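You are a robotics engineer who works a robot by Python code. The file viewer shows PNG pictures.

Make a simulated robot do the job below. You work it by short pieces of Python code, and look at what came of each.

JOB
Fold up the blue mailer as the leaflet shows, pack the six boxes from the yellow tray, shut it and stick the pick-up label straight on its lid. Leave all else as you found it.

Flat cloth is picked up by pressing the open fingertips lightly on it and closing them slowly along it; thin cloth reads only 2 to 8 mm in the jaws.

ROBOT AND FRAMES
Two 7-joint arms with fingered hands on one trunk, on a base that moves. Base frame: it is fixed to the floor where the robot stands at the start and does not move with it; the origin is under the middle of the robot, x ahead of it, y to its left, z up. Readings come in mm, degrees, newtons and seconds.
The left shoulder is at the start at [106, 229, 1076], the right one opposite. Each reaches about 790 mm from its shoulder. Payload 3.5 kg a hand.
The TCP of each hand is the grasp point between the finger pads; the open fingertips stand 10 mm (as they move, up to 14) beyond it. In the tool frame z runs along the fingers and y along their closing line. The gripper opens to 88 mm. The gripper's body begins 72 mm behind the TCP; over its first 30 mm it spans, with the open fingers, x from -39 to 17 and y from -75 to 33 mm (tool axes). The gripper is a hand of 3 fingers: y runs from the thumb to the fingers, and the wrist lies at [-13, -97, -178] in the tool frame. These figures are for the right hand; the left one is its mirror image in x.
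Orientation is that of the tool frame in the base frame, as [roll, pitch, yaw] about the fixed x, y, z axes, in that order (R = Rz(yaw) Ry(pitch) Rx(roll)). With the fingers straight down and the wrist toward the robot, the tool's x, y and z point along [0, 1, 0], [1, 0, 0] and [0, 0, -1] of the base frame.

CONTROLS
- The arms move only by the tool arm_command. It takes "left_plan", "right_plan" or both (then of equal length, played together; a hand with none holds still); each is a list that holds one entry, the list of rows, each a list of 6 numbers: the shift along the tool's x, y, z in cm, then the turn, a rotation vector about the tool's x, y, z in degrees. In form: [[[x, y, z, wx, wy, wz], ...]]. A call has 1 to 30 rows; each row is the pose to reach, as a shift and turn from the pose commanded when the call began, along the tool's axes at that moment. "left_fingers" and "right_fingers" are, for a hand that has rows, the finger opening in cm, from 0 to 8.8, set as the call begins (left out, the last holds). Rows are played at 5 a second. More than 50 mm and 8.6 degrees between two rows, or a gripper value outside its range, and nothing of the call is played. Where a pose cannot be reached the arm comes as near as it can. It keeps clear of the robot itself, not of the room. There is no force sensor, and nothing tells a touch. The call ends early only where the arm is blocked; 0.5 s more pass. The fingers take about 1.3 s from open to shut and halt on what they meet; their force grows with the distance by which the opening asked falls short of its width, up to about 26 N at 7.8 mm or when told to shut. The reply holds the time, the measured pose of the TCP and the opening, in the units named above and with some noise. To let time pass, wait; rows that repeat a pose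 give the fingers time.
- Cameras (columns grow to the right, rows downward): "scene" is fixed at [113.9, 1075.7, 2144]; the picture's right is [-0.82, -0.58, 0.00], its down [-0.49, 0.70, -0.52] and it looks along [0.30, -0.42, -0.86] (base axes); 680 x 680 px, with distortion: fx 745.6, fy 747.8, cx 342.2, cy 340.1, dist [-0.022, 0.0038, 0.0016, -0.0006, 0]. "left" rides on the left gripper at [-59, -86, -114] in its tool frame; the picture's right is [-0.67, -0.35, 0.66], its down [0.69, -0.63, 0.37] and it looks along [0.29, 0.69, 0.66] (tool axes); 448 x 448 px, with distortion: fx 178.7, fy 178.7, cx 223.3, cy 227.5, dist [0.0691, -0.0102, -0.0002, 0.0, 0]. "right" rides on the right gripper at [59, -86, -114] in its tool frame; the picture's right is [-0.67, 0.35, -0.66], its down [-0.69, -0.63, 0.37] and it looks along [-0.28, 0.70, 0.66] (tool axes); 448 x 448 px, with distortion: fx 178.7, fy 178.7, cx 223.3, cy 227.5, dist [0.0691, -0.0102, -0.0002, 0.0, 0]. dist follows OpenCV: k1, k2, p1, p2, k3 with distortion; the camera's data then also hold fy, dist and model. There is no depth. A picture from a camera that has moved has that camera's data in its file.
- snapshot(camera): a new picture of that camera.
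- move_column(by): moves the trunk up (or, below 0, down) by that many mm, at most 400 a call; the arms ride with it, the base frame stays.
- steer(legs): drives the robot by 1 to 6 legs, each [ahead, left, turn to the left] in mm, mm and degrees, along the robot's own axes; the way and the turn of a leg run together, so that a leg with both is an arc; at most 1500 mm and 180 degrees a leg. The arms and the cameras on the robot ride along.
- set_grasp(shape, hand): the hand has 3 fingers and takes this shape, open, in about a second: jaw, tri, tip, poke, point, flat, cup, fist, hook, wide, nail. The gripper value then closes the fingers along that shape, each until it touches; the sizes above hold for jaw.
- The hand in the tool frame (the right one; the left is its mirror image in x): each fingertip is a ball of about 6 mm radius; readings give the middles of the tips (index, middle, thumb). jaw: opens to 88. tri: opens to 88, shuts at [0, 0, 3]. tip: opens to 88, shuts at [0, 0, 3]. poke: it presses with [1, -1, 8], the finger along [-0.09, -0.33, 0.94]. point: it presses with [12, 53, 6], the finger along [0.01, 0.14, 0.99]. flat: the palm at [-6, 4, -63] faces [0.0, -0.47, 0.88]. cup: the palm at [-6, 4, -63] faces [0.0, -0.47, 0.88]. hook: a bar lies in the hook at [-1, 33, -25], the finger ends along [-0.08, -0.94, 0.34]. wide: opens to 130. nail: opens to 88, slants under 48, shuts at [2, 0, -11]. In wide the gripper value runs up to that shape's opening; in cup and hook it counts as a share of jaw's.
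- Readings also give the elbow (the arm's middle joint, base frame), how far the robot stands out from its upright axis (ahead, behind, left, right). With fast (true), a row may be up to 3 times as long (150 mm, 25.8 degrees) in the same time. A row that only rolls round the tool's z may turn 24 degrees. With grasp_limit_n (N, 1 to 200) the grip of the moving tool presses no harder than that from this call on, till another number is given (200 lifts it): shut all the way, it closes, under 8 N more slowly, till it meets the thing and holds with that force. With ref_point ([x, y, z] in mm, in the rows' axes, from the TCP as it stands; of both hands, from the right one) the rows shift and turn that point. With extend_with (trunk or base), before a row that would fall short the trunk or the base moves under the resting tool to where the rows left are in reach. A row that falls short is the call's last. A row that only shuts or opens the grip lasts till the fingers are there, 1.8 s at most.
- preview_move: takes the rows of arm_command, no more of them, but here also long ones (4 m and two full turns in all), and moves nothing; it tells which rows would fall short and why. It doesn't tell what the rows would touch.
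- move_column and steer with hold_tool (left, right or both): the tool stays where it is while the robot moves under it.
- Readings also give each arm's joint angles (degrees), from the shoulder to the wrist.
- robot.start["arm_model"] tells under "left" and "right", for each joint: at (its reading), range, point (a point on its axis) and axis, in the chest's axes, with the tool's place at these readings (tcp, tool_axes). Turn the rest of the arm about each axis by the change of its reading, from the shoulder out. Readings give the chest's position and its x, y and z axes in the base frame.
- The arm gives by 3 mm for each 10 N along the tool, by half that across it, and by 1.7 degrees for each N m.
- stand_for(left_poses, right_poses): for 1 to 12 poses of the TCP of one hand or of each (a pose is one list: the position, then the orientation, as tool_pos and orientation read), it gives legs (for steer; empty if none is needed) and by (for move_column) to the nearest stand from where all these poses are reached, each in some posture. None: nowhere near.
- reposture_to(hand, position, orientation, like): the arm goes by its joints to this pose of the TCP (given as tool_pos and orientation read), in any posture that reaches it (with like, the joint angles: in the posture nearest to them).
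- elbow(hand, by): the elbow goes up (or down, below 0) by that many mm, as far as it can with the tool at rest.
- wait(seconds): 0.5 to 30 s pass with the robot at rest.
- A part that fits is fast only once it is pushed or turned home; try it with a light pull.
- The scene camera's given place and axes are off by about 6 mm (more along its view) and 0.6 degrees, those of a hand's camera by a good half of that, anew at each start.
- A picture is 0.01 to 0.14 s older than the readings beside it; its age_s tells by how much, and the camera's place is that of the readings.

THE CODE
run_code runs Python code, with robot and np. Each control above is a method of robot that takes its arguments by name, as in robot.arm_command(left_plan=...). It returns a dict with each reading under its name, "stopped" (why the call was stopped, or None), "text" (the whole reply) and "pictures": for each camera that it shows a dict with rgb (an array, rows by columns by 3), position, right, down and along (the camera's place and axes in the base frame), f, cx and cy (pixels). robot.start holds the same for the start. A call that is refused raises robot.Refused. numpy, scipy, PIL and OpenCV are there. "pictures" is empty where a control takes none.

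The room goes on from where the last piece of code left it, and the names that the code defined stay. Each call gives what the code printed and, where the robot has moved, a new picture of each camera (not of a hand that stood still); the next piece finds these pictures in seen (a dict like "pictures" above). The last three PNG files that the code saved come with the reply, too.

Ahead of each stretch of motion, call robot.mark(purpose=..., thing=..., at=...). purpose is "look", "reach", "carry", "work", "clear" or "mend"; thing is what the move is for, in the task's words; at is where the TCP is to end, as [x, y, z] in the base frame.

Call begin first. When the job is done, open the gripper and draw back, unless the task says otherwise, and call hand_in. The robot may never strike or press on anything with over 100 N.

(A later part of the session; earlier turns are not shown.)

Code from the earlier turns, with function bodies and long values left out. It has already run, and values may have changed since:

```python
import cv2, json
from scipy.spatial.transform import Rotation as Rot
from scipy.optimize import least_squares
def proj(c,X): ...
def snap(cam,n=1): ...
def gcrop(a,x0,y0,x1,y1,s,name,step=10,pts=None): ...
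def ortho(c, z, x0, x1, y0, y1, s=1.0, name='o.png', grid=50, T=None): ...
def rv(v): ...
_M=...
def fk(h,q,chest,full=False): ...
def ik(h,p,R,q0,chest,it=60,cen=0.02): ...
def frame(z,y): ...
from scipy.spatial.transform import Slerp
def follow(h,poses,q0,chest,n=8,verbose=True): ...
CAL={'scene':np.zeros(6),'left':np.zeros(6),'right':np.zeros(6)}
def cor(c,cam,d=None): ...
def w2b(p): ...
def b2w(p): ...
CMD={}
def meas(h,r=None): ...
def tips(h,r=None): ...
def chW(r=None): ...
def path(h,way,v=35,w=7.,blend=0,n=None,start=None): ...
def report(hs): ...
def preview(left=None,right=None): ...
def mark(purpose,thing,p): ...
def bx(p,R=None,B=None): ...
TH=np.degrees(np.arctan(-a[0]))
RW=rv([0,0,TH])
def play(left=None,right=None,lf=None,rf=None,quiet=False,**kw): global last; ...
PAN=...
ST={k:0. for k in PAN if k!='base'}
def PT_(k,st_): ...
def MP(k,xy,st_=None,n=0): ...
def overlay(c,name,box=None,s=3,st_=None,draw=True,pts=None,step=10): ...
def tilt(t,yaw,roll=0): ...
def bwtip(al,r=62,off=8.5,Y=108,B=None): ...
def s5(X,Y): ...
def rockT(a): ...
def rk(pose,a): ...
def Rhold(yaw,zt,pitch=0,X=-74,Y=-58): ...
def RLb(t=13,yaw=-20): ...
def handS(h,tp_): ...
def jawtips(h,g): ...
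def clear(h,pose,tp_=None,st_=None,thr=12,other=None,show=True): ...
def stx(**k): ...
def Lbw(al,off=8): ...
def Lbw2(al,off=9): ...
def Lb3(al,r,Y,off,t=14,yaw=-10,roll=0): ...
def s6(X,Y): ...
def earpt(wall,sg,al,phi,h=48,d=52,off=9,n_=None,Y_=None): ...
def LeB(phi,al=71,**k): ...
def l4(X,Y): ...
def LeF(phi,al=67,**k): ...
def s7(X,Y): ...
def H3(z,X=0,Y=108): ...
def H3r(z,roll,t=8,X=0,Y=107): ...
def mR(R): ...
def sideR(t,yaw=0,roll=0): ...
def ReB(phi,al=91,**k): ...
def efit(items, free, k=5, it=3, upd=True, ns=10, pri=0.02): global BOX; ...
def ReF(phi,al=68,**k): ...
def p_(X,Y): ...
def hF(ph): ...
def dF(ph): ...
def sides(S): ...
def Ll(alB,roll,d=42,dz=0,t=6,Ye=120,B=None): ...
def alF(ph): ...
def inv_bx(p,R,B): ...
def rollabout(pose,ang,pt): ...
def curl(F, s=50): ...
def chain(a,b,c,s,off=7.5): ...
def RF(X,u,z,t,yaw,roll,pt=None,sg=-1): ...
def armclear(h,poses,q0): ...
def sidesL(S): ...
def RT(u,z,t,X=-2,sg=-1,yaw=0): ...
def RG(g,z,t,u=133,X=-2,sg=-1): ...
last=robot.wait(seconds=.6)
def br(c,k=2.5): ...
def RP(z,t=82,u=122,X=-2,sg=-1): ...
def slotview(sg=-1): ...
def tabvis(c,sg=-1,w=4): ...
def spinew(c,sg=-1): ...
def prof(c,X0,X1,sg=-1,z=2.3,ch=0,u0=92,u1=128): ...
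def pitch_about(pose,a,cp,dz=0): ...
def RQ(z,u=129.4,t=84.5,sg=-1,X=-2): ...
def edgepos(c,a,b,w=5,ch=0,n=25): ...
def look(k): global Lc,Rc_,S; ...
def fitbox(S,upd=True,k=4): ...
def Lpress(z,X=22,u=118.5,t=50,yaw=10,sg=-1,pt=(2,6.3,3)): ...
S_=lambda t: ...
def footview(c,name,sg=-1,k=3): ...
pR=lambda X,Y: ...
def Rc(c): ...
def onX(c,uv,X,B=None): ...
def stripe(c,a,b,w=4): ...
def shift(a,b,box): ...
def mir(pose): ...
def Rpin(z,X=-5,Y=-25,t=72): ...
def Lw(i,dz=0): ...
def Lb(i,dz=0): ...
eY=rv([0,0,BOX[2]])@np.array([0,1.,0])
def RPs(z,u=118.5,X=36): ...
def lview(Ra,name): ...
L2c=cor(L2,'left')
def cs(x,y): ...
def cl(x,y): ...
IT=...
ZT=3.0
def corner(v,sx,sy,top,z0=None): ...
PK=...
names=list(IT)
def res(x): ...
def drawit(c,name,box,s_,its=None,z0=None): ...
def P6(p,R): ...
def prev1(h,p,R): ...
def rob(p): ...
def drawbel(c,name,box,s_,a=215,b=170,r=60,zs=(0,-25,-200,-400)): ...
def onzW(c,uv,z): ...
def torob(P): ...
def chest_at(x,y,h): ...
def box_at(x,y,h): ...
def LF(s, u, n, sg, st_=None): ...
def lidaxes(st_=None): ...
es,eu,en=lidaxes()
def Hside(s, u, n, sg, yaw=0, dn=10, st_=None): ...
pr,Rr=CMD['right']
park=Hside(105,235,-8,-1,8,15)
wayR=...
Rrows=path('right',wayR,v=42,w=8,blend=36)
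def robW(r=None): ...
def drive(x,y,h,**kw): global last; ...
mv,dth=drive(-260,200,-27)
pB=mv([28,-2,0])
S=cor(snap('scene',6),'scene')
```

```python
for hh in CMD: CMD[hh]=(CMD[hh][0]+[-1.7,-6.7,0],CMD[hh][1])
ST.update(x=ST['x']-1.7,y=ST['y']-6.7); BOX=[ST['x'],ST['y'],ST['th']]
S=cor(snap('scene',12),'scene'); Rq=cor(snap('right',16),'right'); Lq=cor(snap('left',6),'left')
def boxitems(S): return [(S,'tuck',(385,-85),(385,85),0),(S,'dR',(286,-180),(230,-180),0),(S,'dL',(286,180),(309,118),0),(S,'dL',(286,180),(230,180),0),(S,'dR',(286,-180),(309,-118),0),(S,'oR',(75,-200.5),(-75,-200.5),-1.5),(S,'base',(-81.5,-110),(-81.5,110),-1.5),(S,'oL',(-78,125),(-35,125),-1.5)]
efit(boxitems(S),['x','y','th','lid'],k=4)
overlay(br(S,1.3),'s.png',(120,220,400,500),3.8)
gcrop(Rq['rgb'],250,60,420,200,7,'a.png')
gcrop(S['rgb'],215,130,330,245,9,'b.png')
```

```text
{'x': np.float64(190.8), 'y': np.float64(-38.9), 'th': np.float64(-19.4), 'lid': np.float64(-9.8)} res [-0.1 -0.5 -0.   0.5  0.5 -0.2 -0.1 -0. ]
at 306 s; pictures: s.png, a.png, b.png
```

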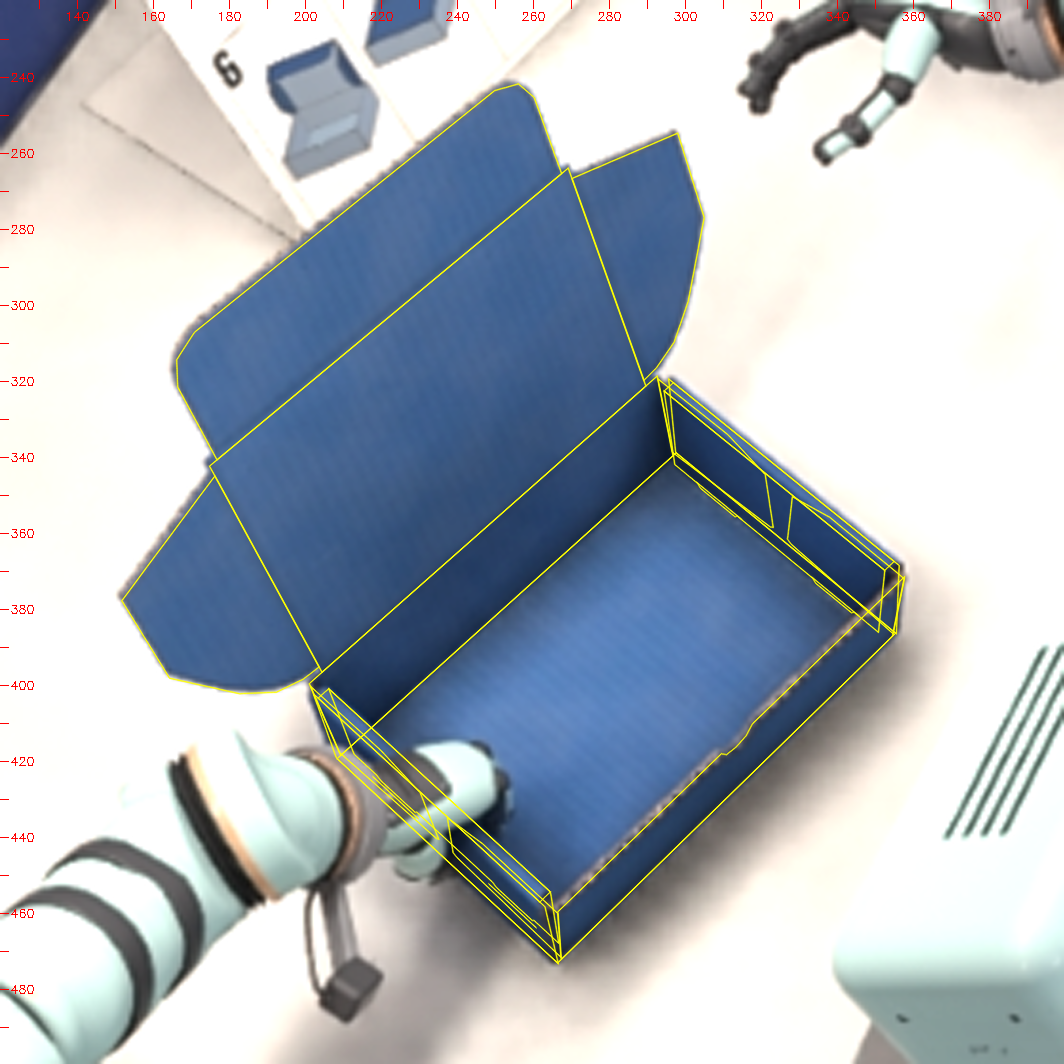

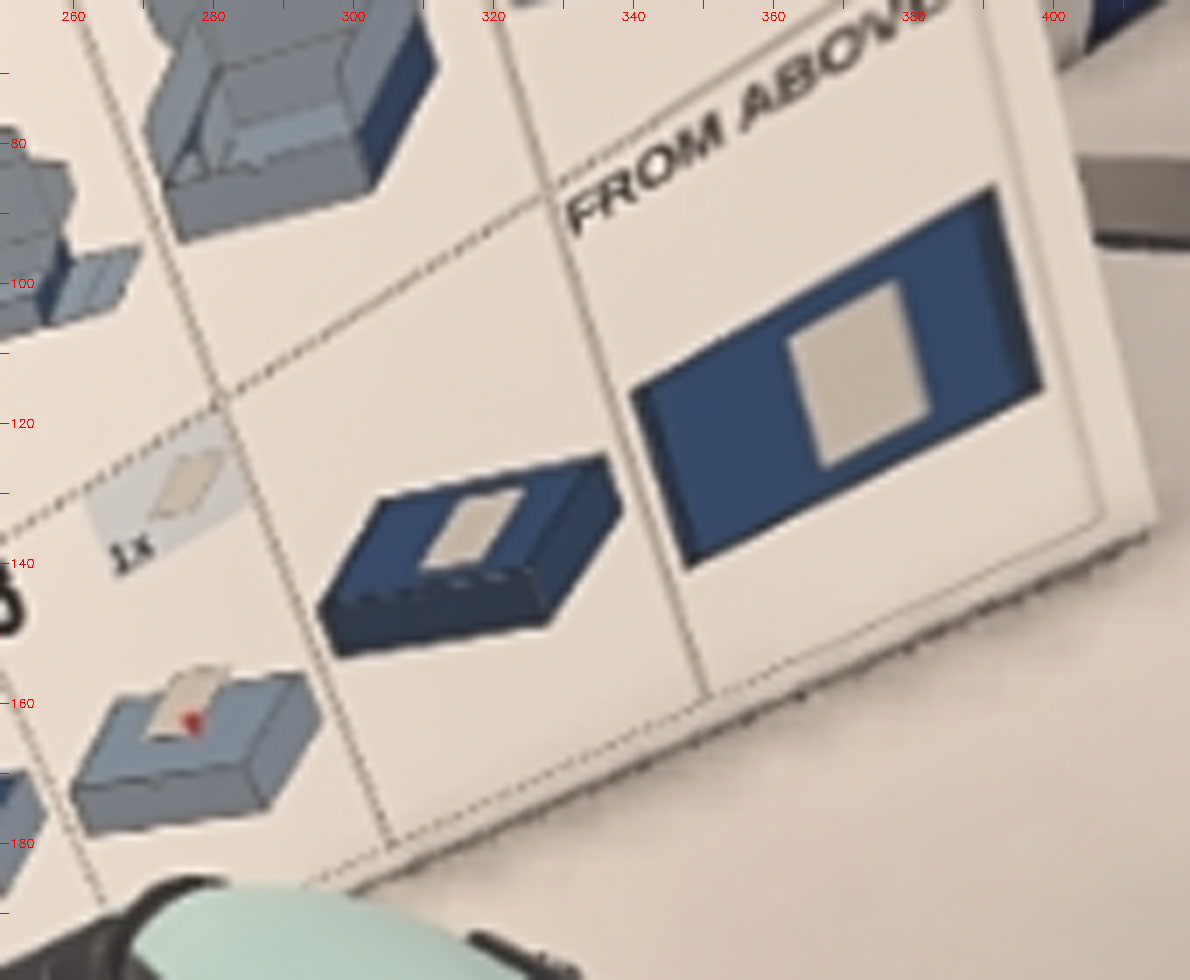

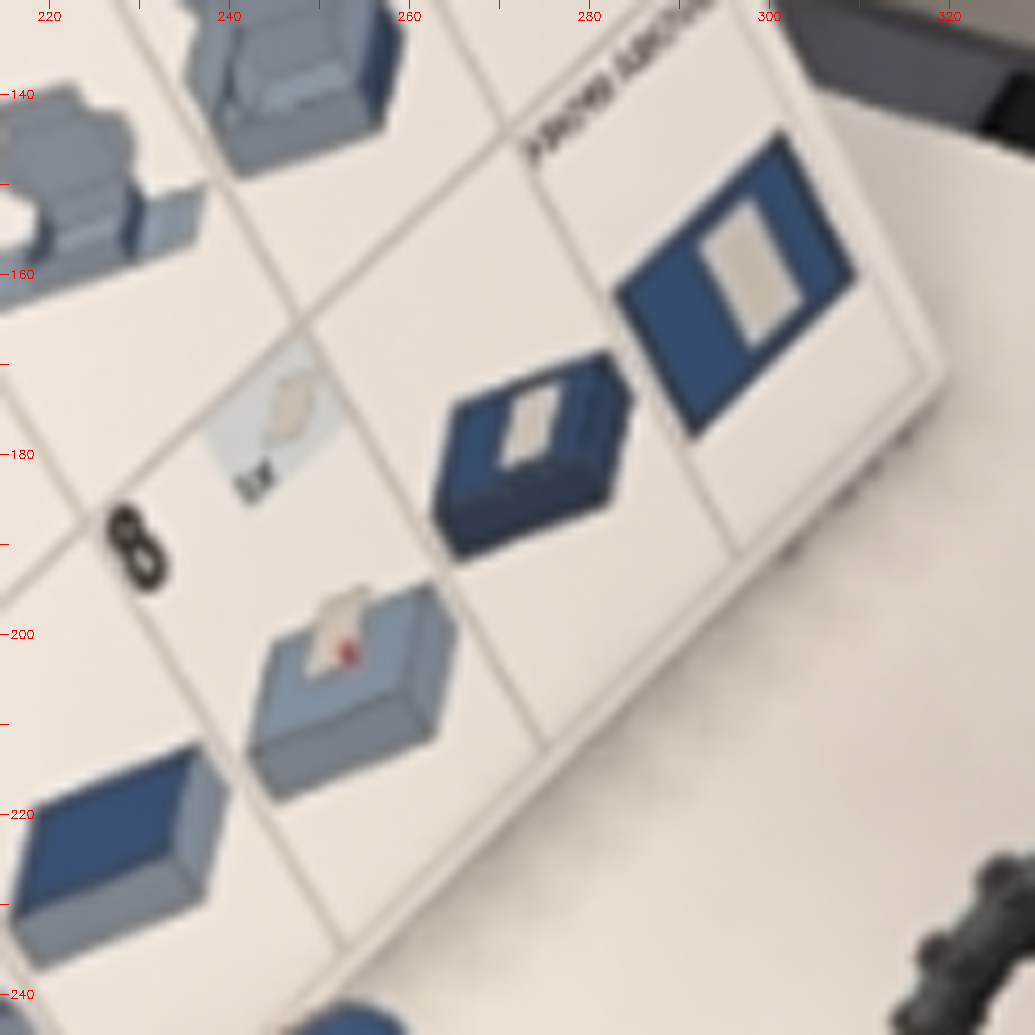

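```python
def gpose(k,yaw,z,t=88.7,off=0):
    v=IT[k]; R=tilt(t,yaw); c=np.array([v[0],v[1],z])+off*np.array([-np.sin(np.radians(yaw)),np.cos(np.radians(yaw)),0]); return c-R@np.array([1.,0,3]),R
def clearit(h,pose,g,skip=(),thr=6,its=None):
    nm,C,r=handS(h,jawtips(h,g)); C=C@pose[1].T+pose[0]; o={}
    for k,v in (IT if its is None else its).items():
        if k in skip: continue
        z0=v[6] if len(v)>6 else ZT
        q=(C-[v[0],v[1],z0+v[5]/2])@rv([0,0,v[2]]); d=np.linalg.norm(np.maximum(np.abs(q)-np.array(v[3:6])/2,0),axis=1)-r; i=d.argmin()
        if d[i]<thr: o[k]='%s %.0f'%(nm[i],d[i])
    return o
pl,Rl=CMD['left']; g=gpose('orange',IT['orange'][2]-90,14.5)
way=[(pl+[0,0,80],Rl),(np.array([300,215,115.]),g[1]),(g[0]+[0,0,55],g[1])]
Lrows=[(pl,Rl)]+path('left',way,v=38,w=7,blend=30)
preview(left=Lrows+path('left',[g],v=20,start=Lrows[-1]))
for i,b in enumerate(Lrows): print(i,b[0].round(),clear('left',b,56,thr=15,show=False))
print(clearit('left',g,56))
```

```text
every row is in reach
0 [215.  82.  25.] palm-sL 9, palm-iL 10, idx-sL 11, idx-iL 11, thb-oL 12, thb-sL 13, palm-oL 13, mid-sL 13, mid-iL 13, idxT-base 15, midT-base 15
1 [215.  82.  44.] 
2 [215.  82.  78.] 
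3 [225.  96. 106.] 
4 [245. 128. 108.] 
5 [265. 160. 111.] 
6 [285. 191. 113.] 
7 [306. 222. 111.] 
8 [329. 249.  99.] 
9 [353. 276.  87.] 
10 [371. 298.  77.] 
11 [379. 307.  72.] 
{}
at 306 s; pictures: scene
```

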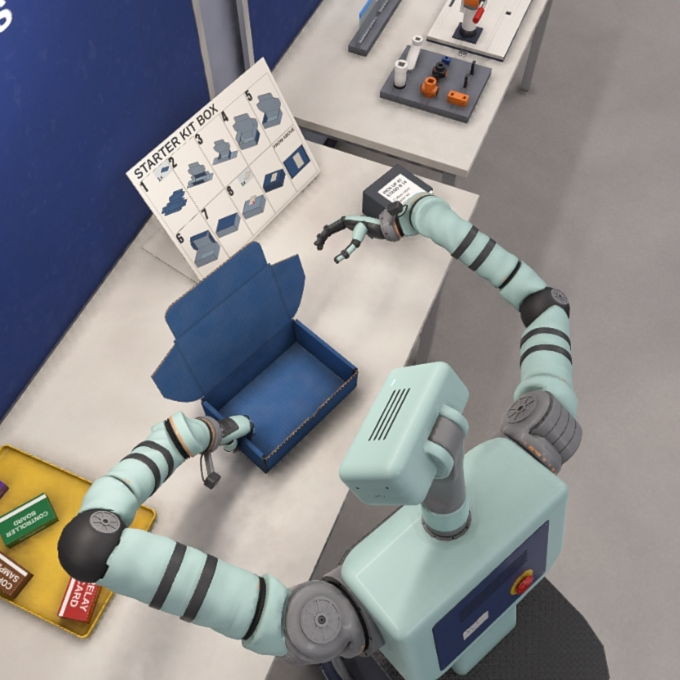

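```python
mark('reach','orange box from the yellow tray',g[0])
play(left=Lrows,lf=57)
S=cor(snap('scene',6),'scene'); Lq=cor(snap('left',8),'left'); LA=Lq
drawit(Lq,'l.png',(0,0,448,448),2.5)
efit(boxitems(S)[:-1]+[(S,'oL',(-78,125),(75,125),-1.5)],['x','y','th','lid'],k=4)
```

```text
t 310.7 rows 12
left W[381.  305.8  71. ] gap 55.1 q[ 116   84 -123   75  -46   86   50] dev [ 1.9 -1.5 -1.5] rot [ 0.1  0.1 -0.2]
    tipsW [[360.0, 278.8, 68.9], [371.7, 271.8, 68.9], [399.5, 335.0, 68.4]] tool [[-4.0, 33.9, 2.8], [9.7, 33.8, 2.8], [0.6, -34.6, 1.8]]
{'x': np.float64(189.8), 'y': np.float64(-38.5), 'th': np.float64(-19.2), 'lid': np.float64(-9.1)} res [-0.  -0.6  0.   0.5  0.5 -0.3 -0.  -0.2]
at 311 s; pictures: scene, left, l.png
```

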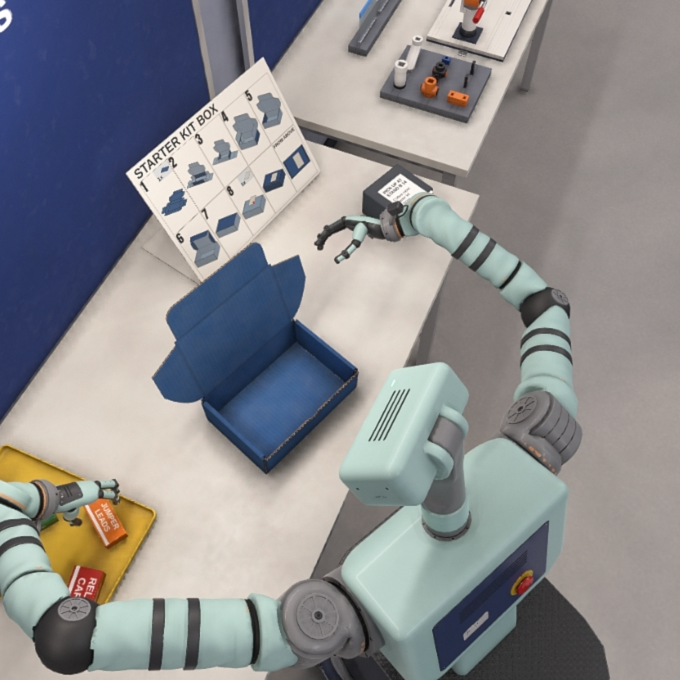

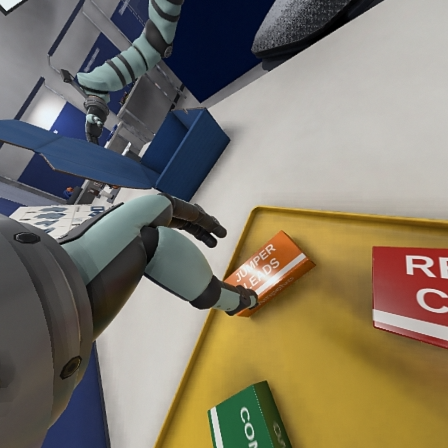

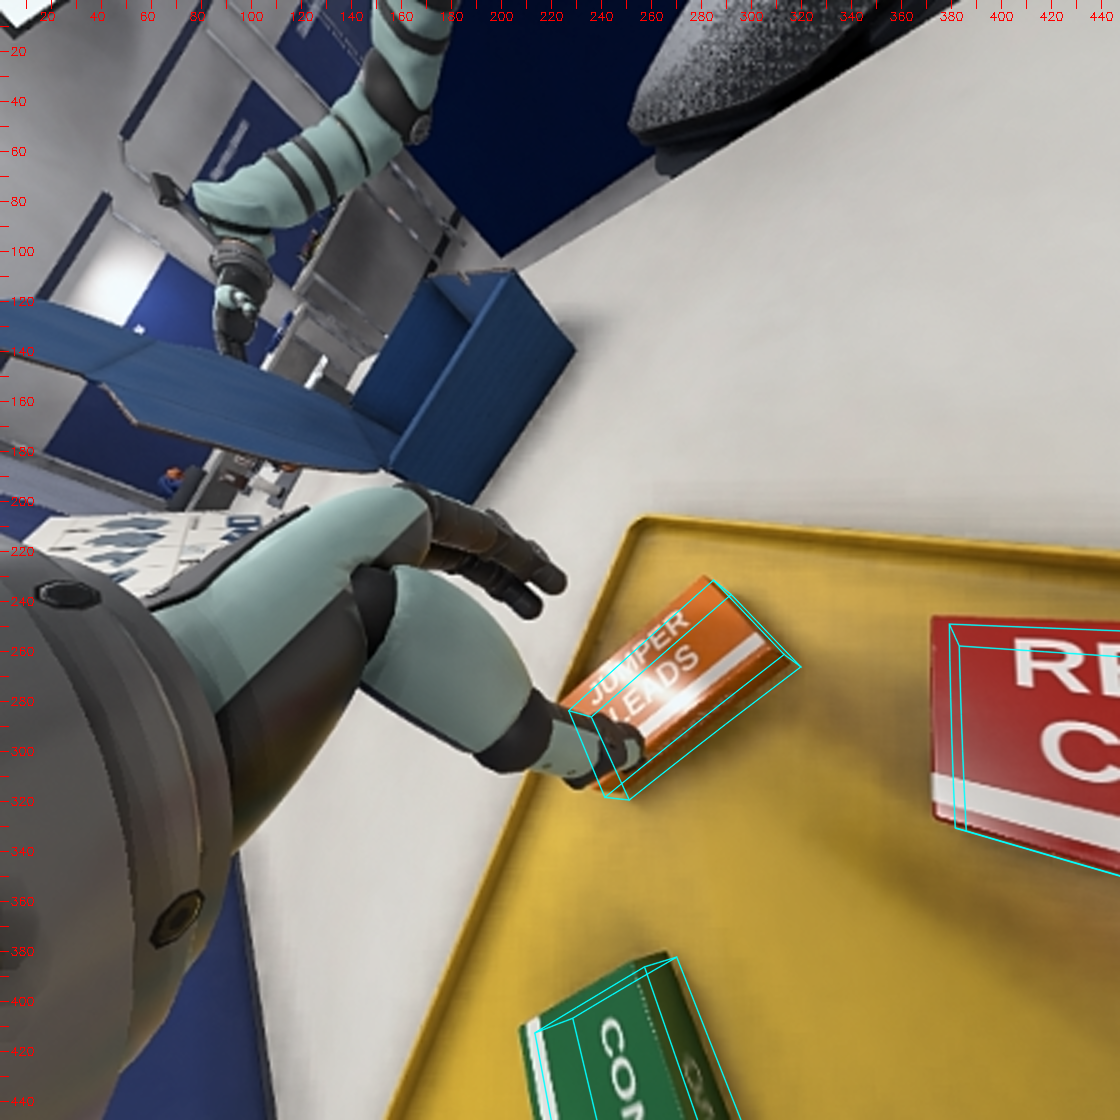

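```python
gcrop(Lq['rgb'],190,200,340,330,7,'a.png',pts=proj(Lq,w2b(tips('left'))))
overlay(br(Lq,1.5),'b.png',(0,90,250,215),4.6)
gcrop(Lq['rgb'],190,230,448,448,4.4,'c.png')
```

```text
at 311 s; pictures: a.png, b.png, c.png
```

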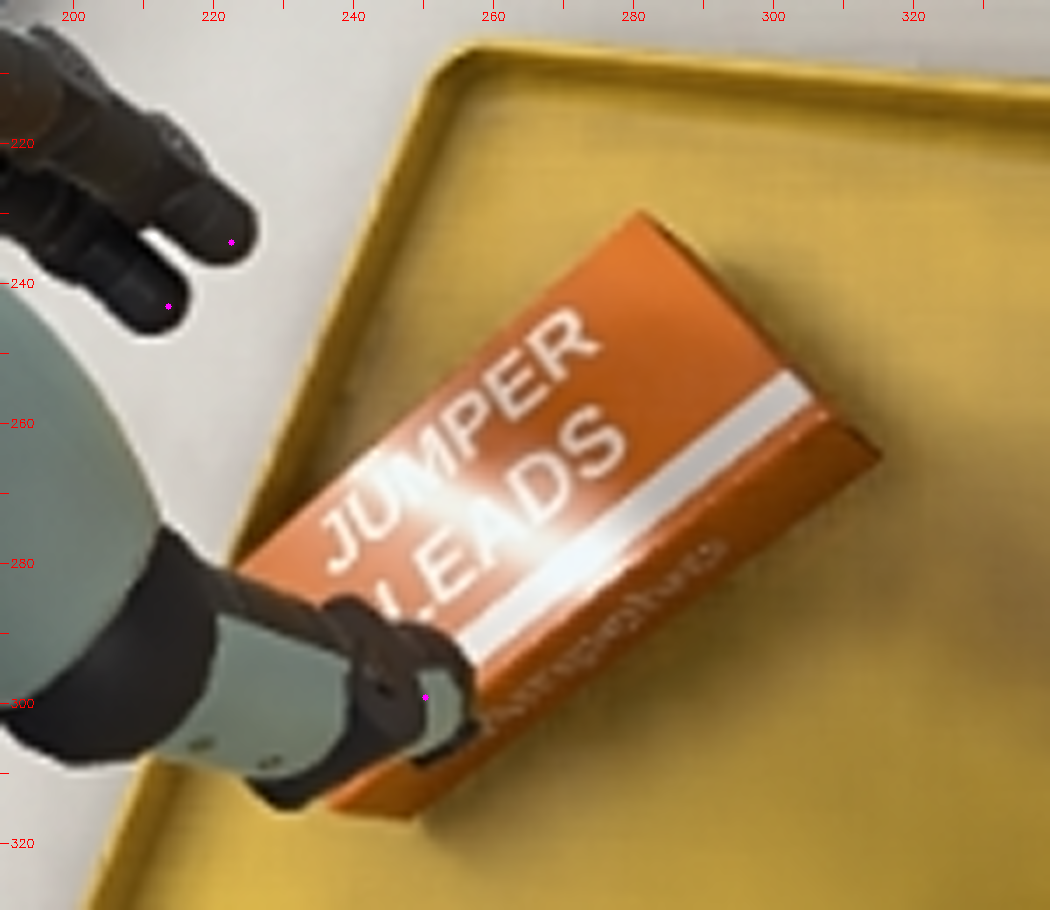

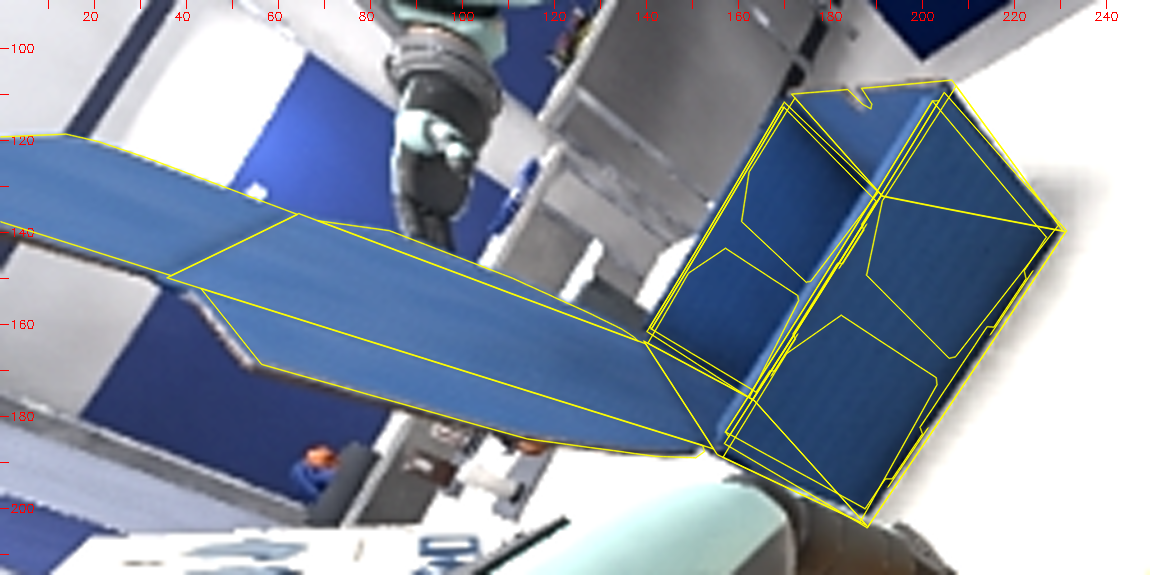

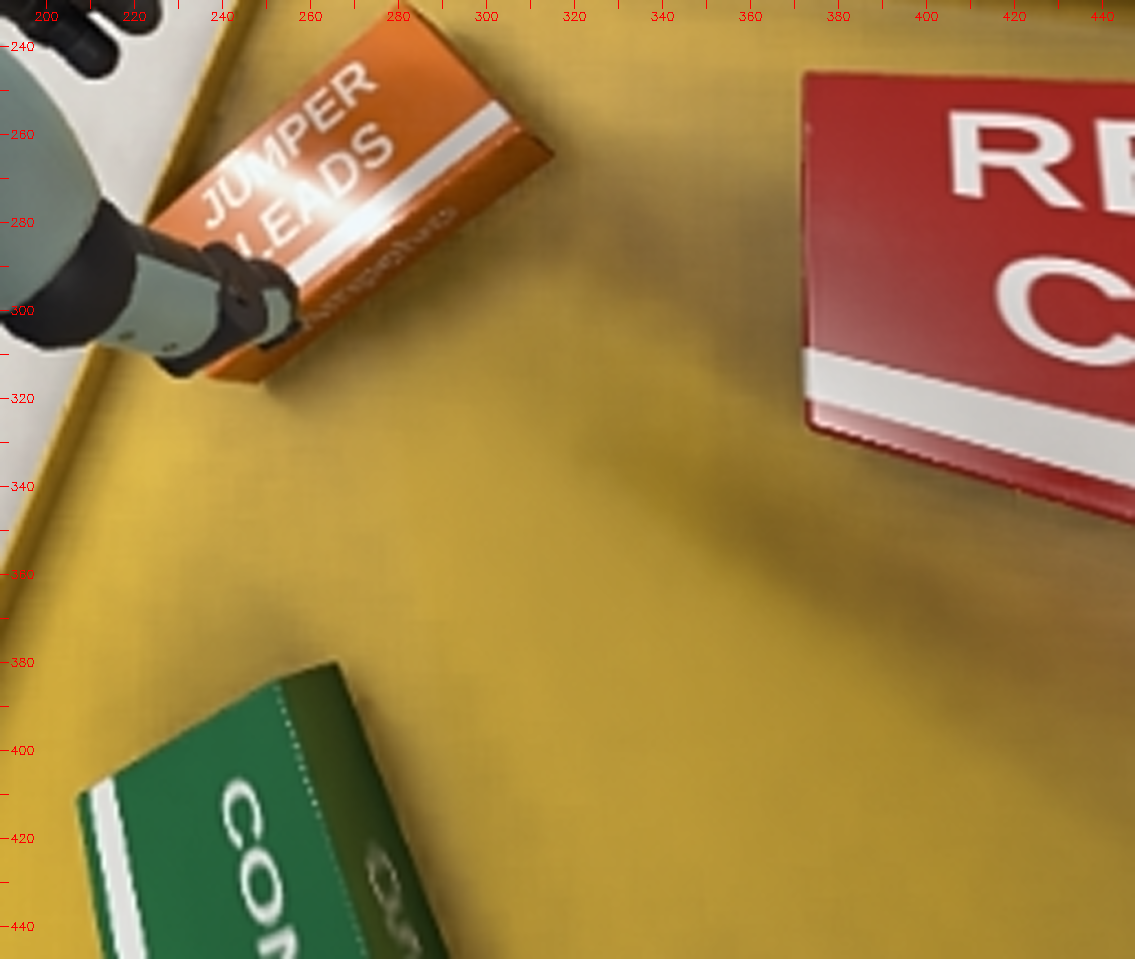

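```python
SS=S
PK2={'orange':[(-1,-1,1,(281,229.3)),(-1,1,1,(308.3,258.3)),(-1,1,0,(315.7,264.3)),(1,1,1,(236,315)),(1,1,0,(248.5,316.7))],
'red':[(-1,1,1,(372,245.7)),(-1,-1,1,(372.5,325.5))],'green':[(-1,1,1,(251.8,384)),(-1,1,0,(266.3,379.8)),(-1,-1,1,(206.7,410))]}
TP=[(tips('left')[0],(220.3,231.7)),(tips('left')[1],(210.8,241.6))]
MPK=[(MP('oL',(-82,125),n=-1.3),(229.6,139.5)),(MP('front',(-156.5,122.5),n=-1),(205.7,106.8)),(MP('oL',(82,125),n=-1.3),(186.5,204))]
x0=np.r_[np.concatenate([IT[k] for k in names]),np.zeros(18),3.,0,0]
def res(x):
    d=x[36:42]; La_=cor(L2c,'left',d+x[42:48]); Lb2=cor(LA,'left',d+x[48:54]); r=[]; off=np.r_[x[55:57],0]
    for i,k in enumerate(names):
        v=x[6*i:6*i+6]
        for cam,sx,sy,t,uv in PK[k]: r+=list(proj(SS,w2b(corner(v,sx,sy,t,x[54])+off))[0]-uv) if cam=='S' else list(proj(La_,w2b(corner(v,sx,sy,t,x[54])))[0]-uv)
        for sx,sy,t,uv in PK2.get(k,[]): r+=list(proj(Lb2,w2b(corner(v,sx,sy,t,x[54])))[0]-uv)
    Lt=cor(LA,'left',d)
    for P,uv in TP: r+=list((proj(Lt,w2b(P))[0]-uv)*.7)
    for P,uv in MPK: r+=list((proj(Lb2,w2b(P))[0]-uv)*.7)
    sg_=np.array([1,1,1,.2,.2,.2])
    return np.r_[r,0.01*(x[:36]-x0[:36]),.5*d/np.array([3,3,3,.4,.4,.4]),.5*x[42:48]/sg_/1.5,.5*x[48:54]/sg_,.5*(x[54]-3)/1.5,.5*x[55:57]/2]
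s=least_squares(res,x0,loss='soft_l1')
for i,k in enumerate(names): IT[k]=list(s.x[6*i:6*i+6]); print(k,s.x[6*i:6*i+6].round(1))
print(s.x[36:].round(2),np.abs(s.fun[:-57]).max().round(1),np.std(s.fun[:-57]).round(2))
dL=s.x[36:42].copy()
```

```text
orange [379.  306.5 -31.4  89.8  41.   19. ]
red [346.  432.6 102.6  84.6  51.   23. ]
green [509.9 363.3  56.5  94.6  53.5  21.4]
brown [485.3 457.9  -8.8  69.7  49.   25.4]
purple [606.7 350.   82.1  58.9  37.9  23.8]
black [606.6 439.4  97.8  60.9  40.4  26.6]
[ 2.63  2.34 -0.37  0.15 -0.05 -0.18 -0.97 -0.47 -0.11  0.07 -0.29  0.1   0.47 -0.26 -0.03  0.09  0.07 -0.08  3.23  0.16  0.52] 1.3 0.41
at 311 s; pictures: none, as the robot has not moved
```

```python
CAL['left']=CAL['left']+dL
LAY={'orange':(-42,56,0),'green':(34,53,0),'brown':(-27,-79,0),'red':(37,-41,0),'purple':(-40,-22,0),'black':(34,53,21.4)}
def ppose(k,z,t=88.7,dX=0,dY=0):
    X,Y,z0=LAY[k]; R=tilt(t,BOX[2]); return bx([X+dX,Y+dY,z+z0-.3])-R@np.array([1.,0,3]),R
def up(pose,dz): return pose[0]+[0,0,dz],pose[1]
def slerpR(A,B,f): return Slerp([0,1],Rot.from_matrix([A,B]))(f).as_matrix()
def heldclear(pose,g,k,thr=15):
    # corners and edges of the held box against the mailer
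    v=IT[k]; P=np.array([corner(v,a,b,t) for a in(-1,-.5,0,.5,1) for b in(-1,0,1) for t in(0,1)]); P=(P-g[0])@g[1]@pose[1].T+pose[0]; o={}
    for pn in('front','back','lid','oL','iL','sL','iR','dL'):
        T=PT_(pn,ST); q=(P-T[:3,3])@T[:3,:3]; poly=np.array(PAN[pn][3],np.float32)
        d=min(np.hypot(max(0,-cv2.pointPolygonTest(poly,(float(p[0]),float(p[1])),True)),max(0,abs(p[2])-1.3)) for p in q)
        if d<thr: o[pn]=round(d)
    return o
def carryrows(k,g,zg,start=None,t=88.7):
    pp=ppose(k,zg,t); hov=(np.r_[pp[0][:2],112.],pp[1]); mid=bx([-25,215,122])
    way=[up(g,45),(mid*.55+np.r_[g[0][:2],122]*.45,slerpR(g[1],pp[1],.4)),(mid,slerpR(g[1],pp[1],.7)),up(hov,6),up(hov,-14)]
    return path('left',way,v=40,w=7.5,blend=30,start=g if start is None else start),pp
k='orange'; g=gpose(k,IT[k][2]-90,14.5); g=(g[0]-g[1][:,1]*1.5,g[1])
rws,pp=carryrows(k,g,14.5)
preview(left=[g]+rws+[pp])
for i,b in enumerate(rws+[pp]): print(i,b[0].round(),clear('left',b,45,thr=15,show=False),heldclear(b,g,k))
o=follow('left',[(str(i),*b) for i,b in enumerate([g]+rws[::3]+[pp])],np.array(last['left_joint angles']),chW())
```

```text
left hand would fall short: row 13, 14, 15, 16, 17, 18, 19 (row 13: joint 5, 7 at its end (1 is at the shoulder); short by 12.0 mm and 3.0 degrees; another posture of the arm reaches the last pose; with extend_with the robot looks for a place from which the rows are in reach)
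0 [379. 308.  37.]  {}
1 [373. 302.  66.]  {}
2 [359. 289.  78.]  {}
3 [345. 276.  88.]  {}
4 [332. 263.  98.]  {}
5 [318. 250. 109.]  {}
6 [304. 237. 119.]  {}
7 [290. 223. 122.]  {}
8 [275. 209. 122.]  {}
9 [260. 195. 122.]  {}
10 [245. 180. 122.]  {}
11 [230. 157. 122.]  {}
12 [214. 123. 121.]  {}
13 [197.  89. 120.]  {}
14 [181.  55. 119.]  {}
15 [169.  30. 111.]  {}
16 [168.  27.  98.]  {}
17 [168.  27.  17.] thb-front -2, thbT-front 4, thbT-base 6, idxT-base 6, midT-base 6, thbT-table 9, idxT-table 9, midT-table 9, thb-base 10, idx-base 10, mid-base 10, thb-table 12, idx-table 13, mid-table 13 {}
  0        [ 74.  82. -70.  74. -71.  92.  57.] err 0.0 0.0 [198. 525. 258.]
  1        [ 76.  84. -70.  75. -71.  94.  58.] err 0.0 0.0 [197. 527. 266.]
  2        [ 73.  93. -60.  95. -68.  76.  92.] err 0.0 0.0 [168. 561. 292.]
  3        [ 82. 101. -66. 115. -76.  56. 137.] err 0.0 0.0 [145. 577. 324.]
  4        [  43.   57.    1.  130. -149.  116.  159.] err 0.0 0.0 [174. 505. 114.]
  5        [  60.   51.  -21.  138. -162.  135.  170.] err 49.1 25.4 [213. 433. 135.]
  6        [  80.   41.  -42.  131. -162.  149.  170.] err 101.7 57.5 [234. 334. 179.]
  7        [  60.   38.  -42.  135. -162.  132.  170.] err 129.3 65.8 [198. 372.  89.]
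at 311 s; pictures: scene
```

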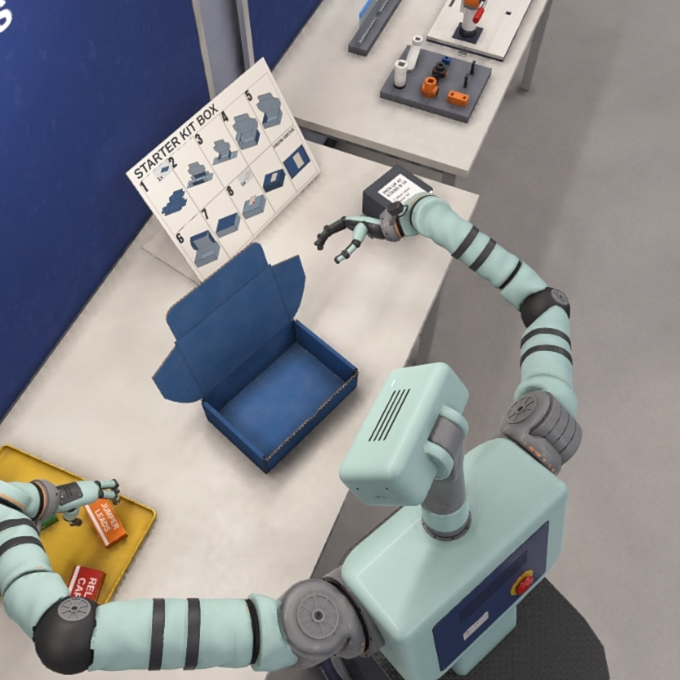

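```python
ch=chW(); qn=np.array(last['left_joint angles'])
def sols(h,p,R,n=40,seed=0):
    rg=_M[h]['rg']; rs=np.random.RandomState(seed); out=[]
    for i in range(n):
        q,e,a=ik(h,np.array(p,float),R,rs.uniform(rg[:,0],rg[:,1]),ch,120,cen=0.004)
        if e<1 and a<.5: out.append(q)
    return np.array(out)
def jpath(h,qa,qb,n=16): return [fk(h,qa+(qb-qa)*t,ch) for t in np.linspace(0,1,n)]
pA=(np.array([365,295,130.]),g[1]); 
# estimate of the robot's posture at the lifted pose: least change from now
qa,e,a=ik('left',pA[0],pA[1],qn,ch,100,cen=0.0); print(qa.round(),e)
for nm,tgt in(('hover',(np.r_[pp[0][:2],135.],pp[1])),('mid',(bx([-40,190,140]),tilt(88.7,-45))),('mid2',(bx([-40,190,140]),tilt(88.7,-75)))):
    Q=sols('left',*tgt); Q=Q[Q[:,5]<0]; Q=Q[np.argsort(np.abs(Q-qa).max(1))]
    print(nm,tgt[0].round())
    for q in Q[:5]:
        P=jpath('left',qa,q); T=np.array([p for p,R in P]); tl=[np.degrees(np.arccos(-R[2,2])) for p,R in P]
        print('  ',q.round(),'zmin %.0f zmax %.0f xmax %.0f tilt %.0f'%(T[:,2].min(),T[:,2].max(),T[:,0].max(),max(tl)),'mid',T[8].round(),'elbow',fk('left',q,ch,True)[2][3].round())
```

```text
[ 124.   87. -123.   79.  -51.   91.   56.] 3.605415385192887e-08
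hover [168.  27. 135.]
   [131.  49. -96. 125. 102. -97. 144.] zmin 130 zmax 232 xmax 368 tilt 36 mid [313. -42. 231.] elbow [202. 310. 412.]
   [130.  49. -96. 125. 102. -97. 144.] zmin 130 zmax 232 xmax 368 tilt 36 mid [313. -42. 231.] elbow [203. 311. 411.]
   [ 128.   49.  -93.  126.  103. -100.  145.] zmin 130 zmax 231 xmax 369 tilt 36 mid [316. -43. 230.] elbow [207. 312. 402.]
   [ 127.   49.  -92.  126.  103. -101.  145.] zmin 130 zmax 231 xmax 369 tilt 37 mid [318. -43. 229.] elbow [210. 312. 398.]
mid [215. 154. 140.]
   [123.  88. -97. 141.  88. -68.  89.] zmin 130 zmax 228 xmax 365 tilt 39 mid [338.  76. 228.] elbow [177. 514. 376.]
   [-33. 133.  58. 133.  91. -56.  84.] zmin 128 zmax 279 xmax 416 tilt 48 mid [416. 244. 273.] elbow [139. 506. 409.]
   [-33. 133.  59. 133.  91. -56.  84.] zmin 128 zmax 279 xmax 417 tilt 48 mid [416. 244. 273.] elbow [140. 506. 408.]
   [-33. 133.  59. 133.  91. -56.  84.] zmin 128 zmax 279 xmax 417 tilt 48 mid [416. 244. 273.] elbow [140. 506. 408.]
   [-33. 133.  59. 133.  91. -56.  84.] zmin 128 zmax 279 xmax 417 tilt 48 mid [416. 244. 273.] elbow [140. 506. 408.]
mid2 [215. 154. 140.]
   [ 64.  81. -30. 132. 109. -79.  43.] zmin 130 zmax 236 xmax 375 tilt 51 mid [374.  57. 236.] elbow [193. 533. 247.]
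   [-31. 130.  52. 126. 116. -37.  21.] zmin 130 zmax 283 xmax 432 tilt 57 mid [432. 256. 279.] elbow [135. 520. 403.]
   [-31. 130.  52. 126. 116. -37.  21.] zmin 130 zmax 283 xmax 432 tilt 57 mid [432. 256. 279.] elbow [135. 520. 403.]
   [-31. 130.  52. 126. 116. -37.  21.] zmin 130 zmax 283 xmax 432 tilt 57 mid [432. 256. 279.] elbow [135. 521. 403.]
   [-31. 130.  52. 126. 116. -37.  21.] zmin 130 zmax 283 xmax 432 tilt 57 mid [432. 255. 279.] elbow [135. 521. 402.]
at 311 s; pictures: none, as the robot has not moved
```

```python
LAY={'orange':(3,-72,0),'green':(35,3,0),'brown':(30,80,0),'red':(-34,-3,0),'purple':(-38,74,0),'black':(35,3,21.4)}
def ppose(k,z,t=88.7,dX=0,dY=0):
    X,Y,z0=LAY[k]; R=tilt(t,BOX[2]-(90 if k=='orange' else 0)); return bx([X+dX,Y+dY,z+z0-.3])-R@np.array([1.,0,3]),R
k='orange'; pp=ppose(k,14.5)
way=[up(g,40),(np.array([300,200,118.]),slerpR(g[1],pp[1],.5)),(bx([0,90,118]),pp[1]),(bx([3,-50,112]),pp[1]),up(pp,60),up(pp,8)]
rws=path('left',way,v=40,w=7.5,blend=30,start=g)
preview(left=[g]+rws+[pp])
for i,b in enumerate(rws+[pp]): print(i,b[0].round(),clear('left',b,45,thr=15,show=False,other=('right',CMD['right'])),heldclear(b,g,k))
```

```text
every row is in reach
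0 [379. 308.  38.]  {}
1 [368. 293.  66.]  {}
2 [346. 264.  82.]  {}
3 [325. 234.  99.]  {}
4 [303. 204. 115.]  {}
5 [284. 169. 118.]  {}
6 [265. 134. 118.]  {}
7 [246.  98. 118.]  {}
8 [228.  62. 118.]  {}
9 [213.  25. 117.]  {}
10 [200. -13. 115.]  {}
11 [188. -51. 114.]  {}
12 [176. -88. 106.]  {}
13 [ 168. -106.   71.] idx-iR 5, idx-sR 5, mid-iR 6, mid-sR 6, idx-oR 11, idxT-iR 11, midT-iR 11, mid-oR 12, idxT-sR 13, midT-sR 13, mid-eBR 15 {}
14 [ 168. -107.   39.] idx-iR -4, mid-iR -3, idx-sR -3, mid-sR -1, idx-oR 3, mid-eBR 3, idx-eFR 4, mid-oR 4, idx-eBR 9, idxT-iR 10, midT-iR 10, midT-eBR 14, idxT-eFR 15 {}
15 [ 168. -107.   25.] idx-iR -4, mid-iR -3, mid-eBR 2, idx-eFR 2, idx-oR 3, mid-oR 4, idx-sR 5, mid-sR 5, idx-eBR 8, idxT-iR 10, midT-iR 10, thbT-base 14, midT-eBR 14, midT-base 14, idxT-base 14, idxT-eFR 14 {}
16 [ 168. -107.   17.] idx-iR -4, mid-iR -3, idx-eFR 1, mid-eBR 2, idx-oR 3, mid-oR 4, thbT-base 6, idxT-base 6, midT-base 6, idx-eBR 7, thbT-table 9, idxT-table 9, midT-table 9, idx-sR 9, mid-sR 9, midT-iR 10, idxT-iR 10, thb-base 10, idx-base 10, mid-base 10, thb-table 12, idx-table 13, mid-table 13, midT-eBR 14, idxT-eFR 14 {}
at 311 s; pictures: scene
```

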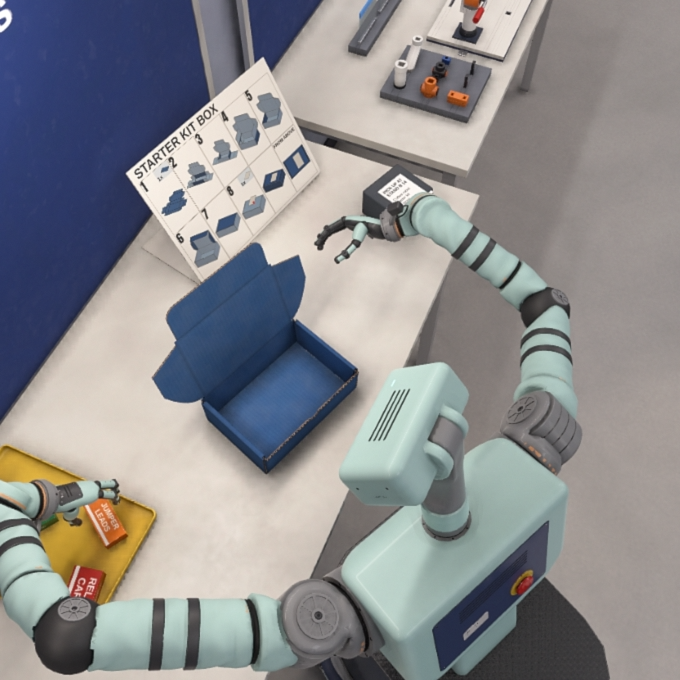

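```python
S=cor(snap('scene',20),'scene')
p,R=meas('right'); T=np.eye(4); T[:3,:3]=RW@np.c_[R[:,2],R[:,1],-R[:,0]]; T[:3,3]=w2b(p)
ortho(S,0,-130,30,-90,80,s=5.5,name='a.png',grid=10,T=T)
print((b2w(S['position'])-p)@R, last['right_fingertips'])
c=cor(snap('left',6),'left'); print((b2w(c['position'])-p)@R)
nm,C,r=handS('right',last['right_fingertips']); print([(n,c_.round().tolist(),round(r_)) for n,c_,r_ in zip(nm,C,r) if n in('idx','thb')])
```

```text
[1053.78 -990.91  217.45] [[4.7, 31.0, 2.8], [-8.7, 30.9, 2.7], [0.0, -31.9, 3.1]]
[ 164.21 -192.99  688.27]
[('idx', [7.0, 21.0, -66.0], 9), ('idx', [7.0, 27.0, -58.0], 9), ('idx', [6.0, 32.0, -50.0], 8), ('idx', [6.0, 38.0, -42.0], 8), ('idx', [6.0, 43.0, -34.0], 8), ('idx', [6.0, 42.0, -29.0], 7), ('idx', [6.0, 41.0, -24.0], 7), ('idx', [5.0, 40.0, -19.0], 7), ('idx', [5.0, 40.0, -14.0], 7), ('idx', [5.0, 37.0, -10.0], 7), ('idx', [5.0, 35.0, -6.0], 6), ('idx', [5.0, 33.0, -1.0], 6), ('thb', [2.0, -18.0, -74.0], 12), ('thb', [2.0, -20.0, -69.0], 12), ('thb', [2.0, -23.0, -65.0], 12), ('thb', [2.0, -25.0, -60.0], 13), ('thb', [2.0, -27.0, -56.0], 13), ('thb', [1.0, -30.0, -50.0], 12), ('thb', [1.0, -32.0, -45.0], 10), ('thb', [1.0, -34.0, -39.0], 9), ('thb', [1.0, -36.0, -33.0], 8), ('thb', [1.0, -36.0, -29.0], 8), ('thb', [1.0, -36.0, -24.0], 8), ('thb', [1.0, -36.0, -19.0], 8), ('thb', [0.0, -37.0, -14.0], 8), ('thb', [0.0, -35.0, -9.0], 7), ('thb', [0.0, -34.0, -5.0], 7), ('thb', [0.0, -33.0, -1.0], 6)]
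at 311 s; pictures: a.png
```

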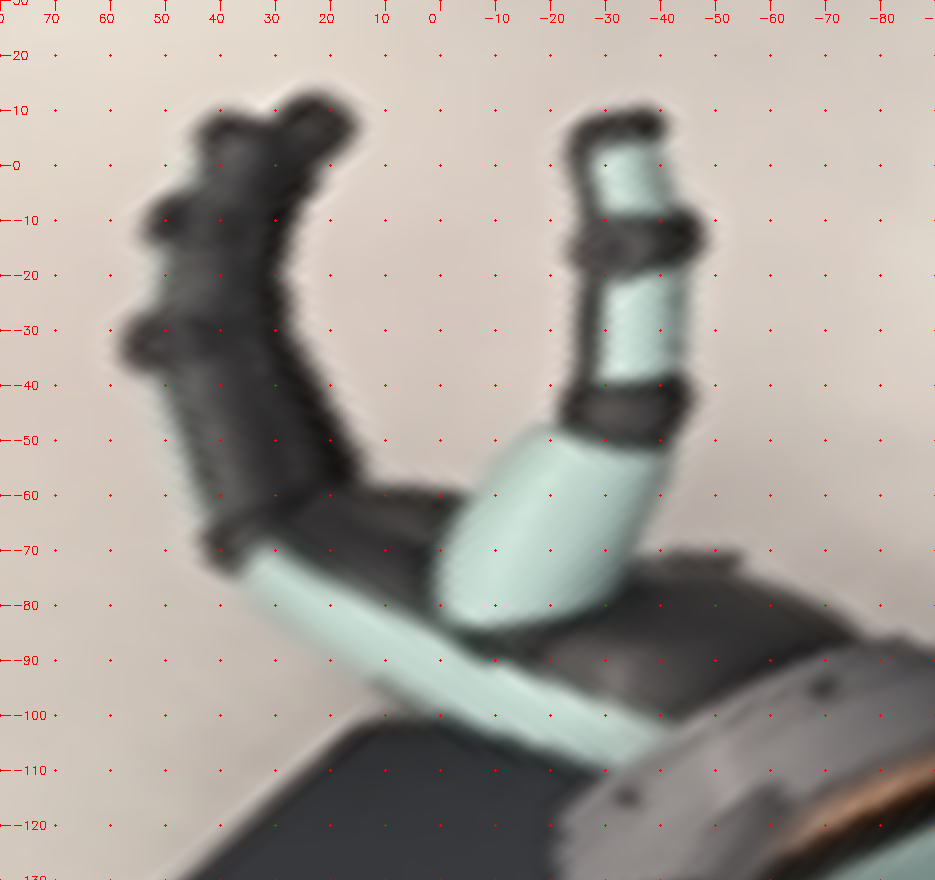

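```python
LAY={'orange':(0,71.5,0),'green':(30,-2,0),'red':(30,-2,21.4),'brown':(24,-81,0),'black':(-37,17,0),'purple':(-37,-47,0)}
k='orange'; g=gpose(k,IT[k][2]-90,15); g=(g[0]-g[1][:,1]*1.0,g[1]); dv=(meas('left')[0]-CMD['left'][0])*.7; gc=(g[0]-dv,g[1])
mark('reach','orange box from the yellow tray',g[0])
play(left=path('left',[gc],v=22))
play(left=[gc],lf=0,grasp_limit_n=10)
print(np.linalg.norm(tips('left')[:2].mean(0)-tips('left')[2])-12.6)
Lq=cor(snap('left',5),'left'); drawit(Lq,'l.png',(140,140,360,360),4.5,{k:IT[k]})
```

```text
t 312.8 rows 4
left W[379.1 307.   19.6] gap 55.1 q[ 108   80 -123   74  -42   80   46] dev [ 1.7 -2.   0.5] rot [ 0.2  0.3 -0.3]
    tipsW [[357.9, 280.2, 17.5], [369.6, 273.1, 17.5], [397.8, 336.1, 17.0]] tool [[-4.0, 33.9, 2.8], [9.7, 33.8, 2.8], [0.6, -34.6, 1.8]]
t 314.1 rows 1
left W[379.3 307.5  19.8] gap 37.8 q[ 108   80 -123   74  -42   81   46] dev [ 1.9 -1.5  0.7] rot [ 0.2  0.3 -0.3]
    tipsW [[362.2, 289.4, 17.8], [373.7, 280.8, 17.3], [392.9, 330.0, 15.9]] tool [[-5.1, 24.3, 2.5], [9.2, 25.6, 3.0], [-0.2, -26.4, 3.3]]
38.80221298738018
at 314 s; pictures: scene, left, l.png
```

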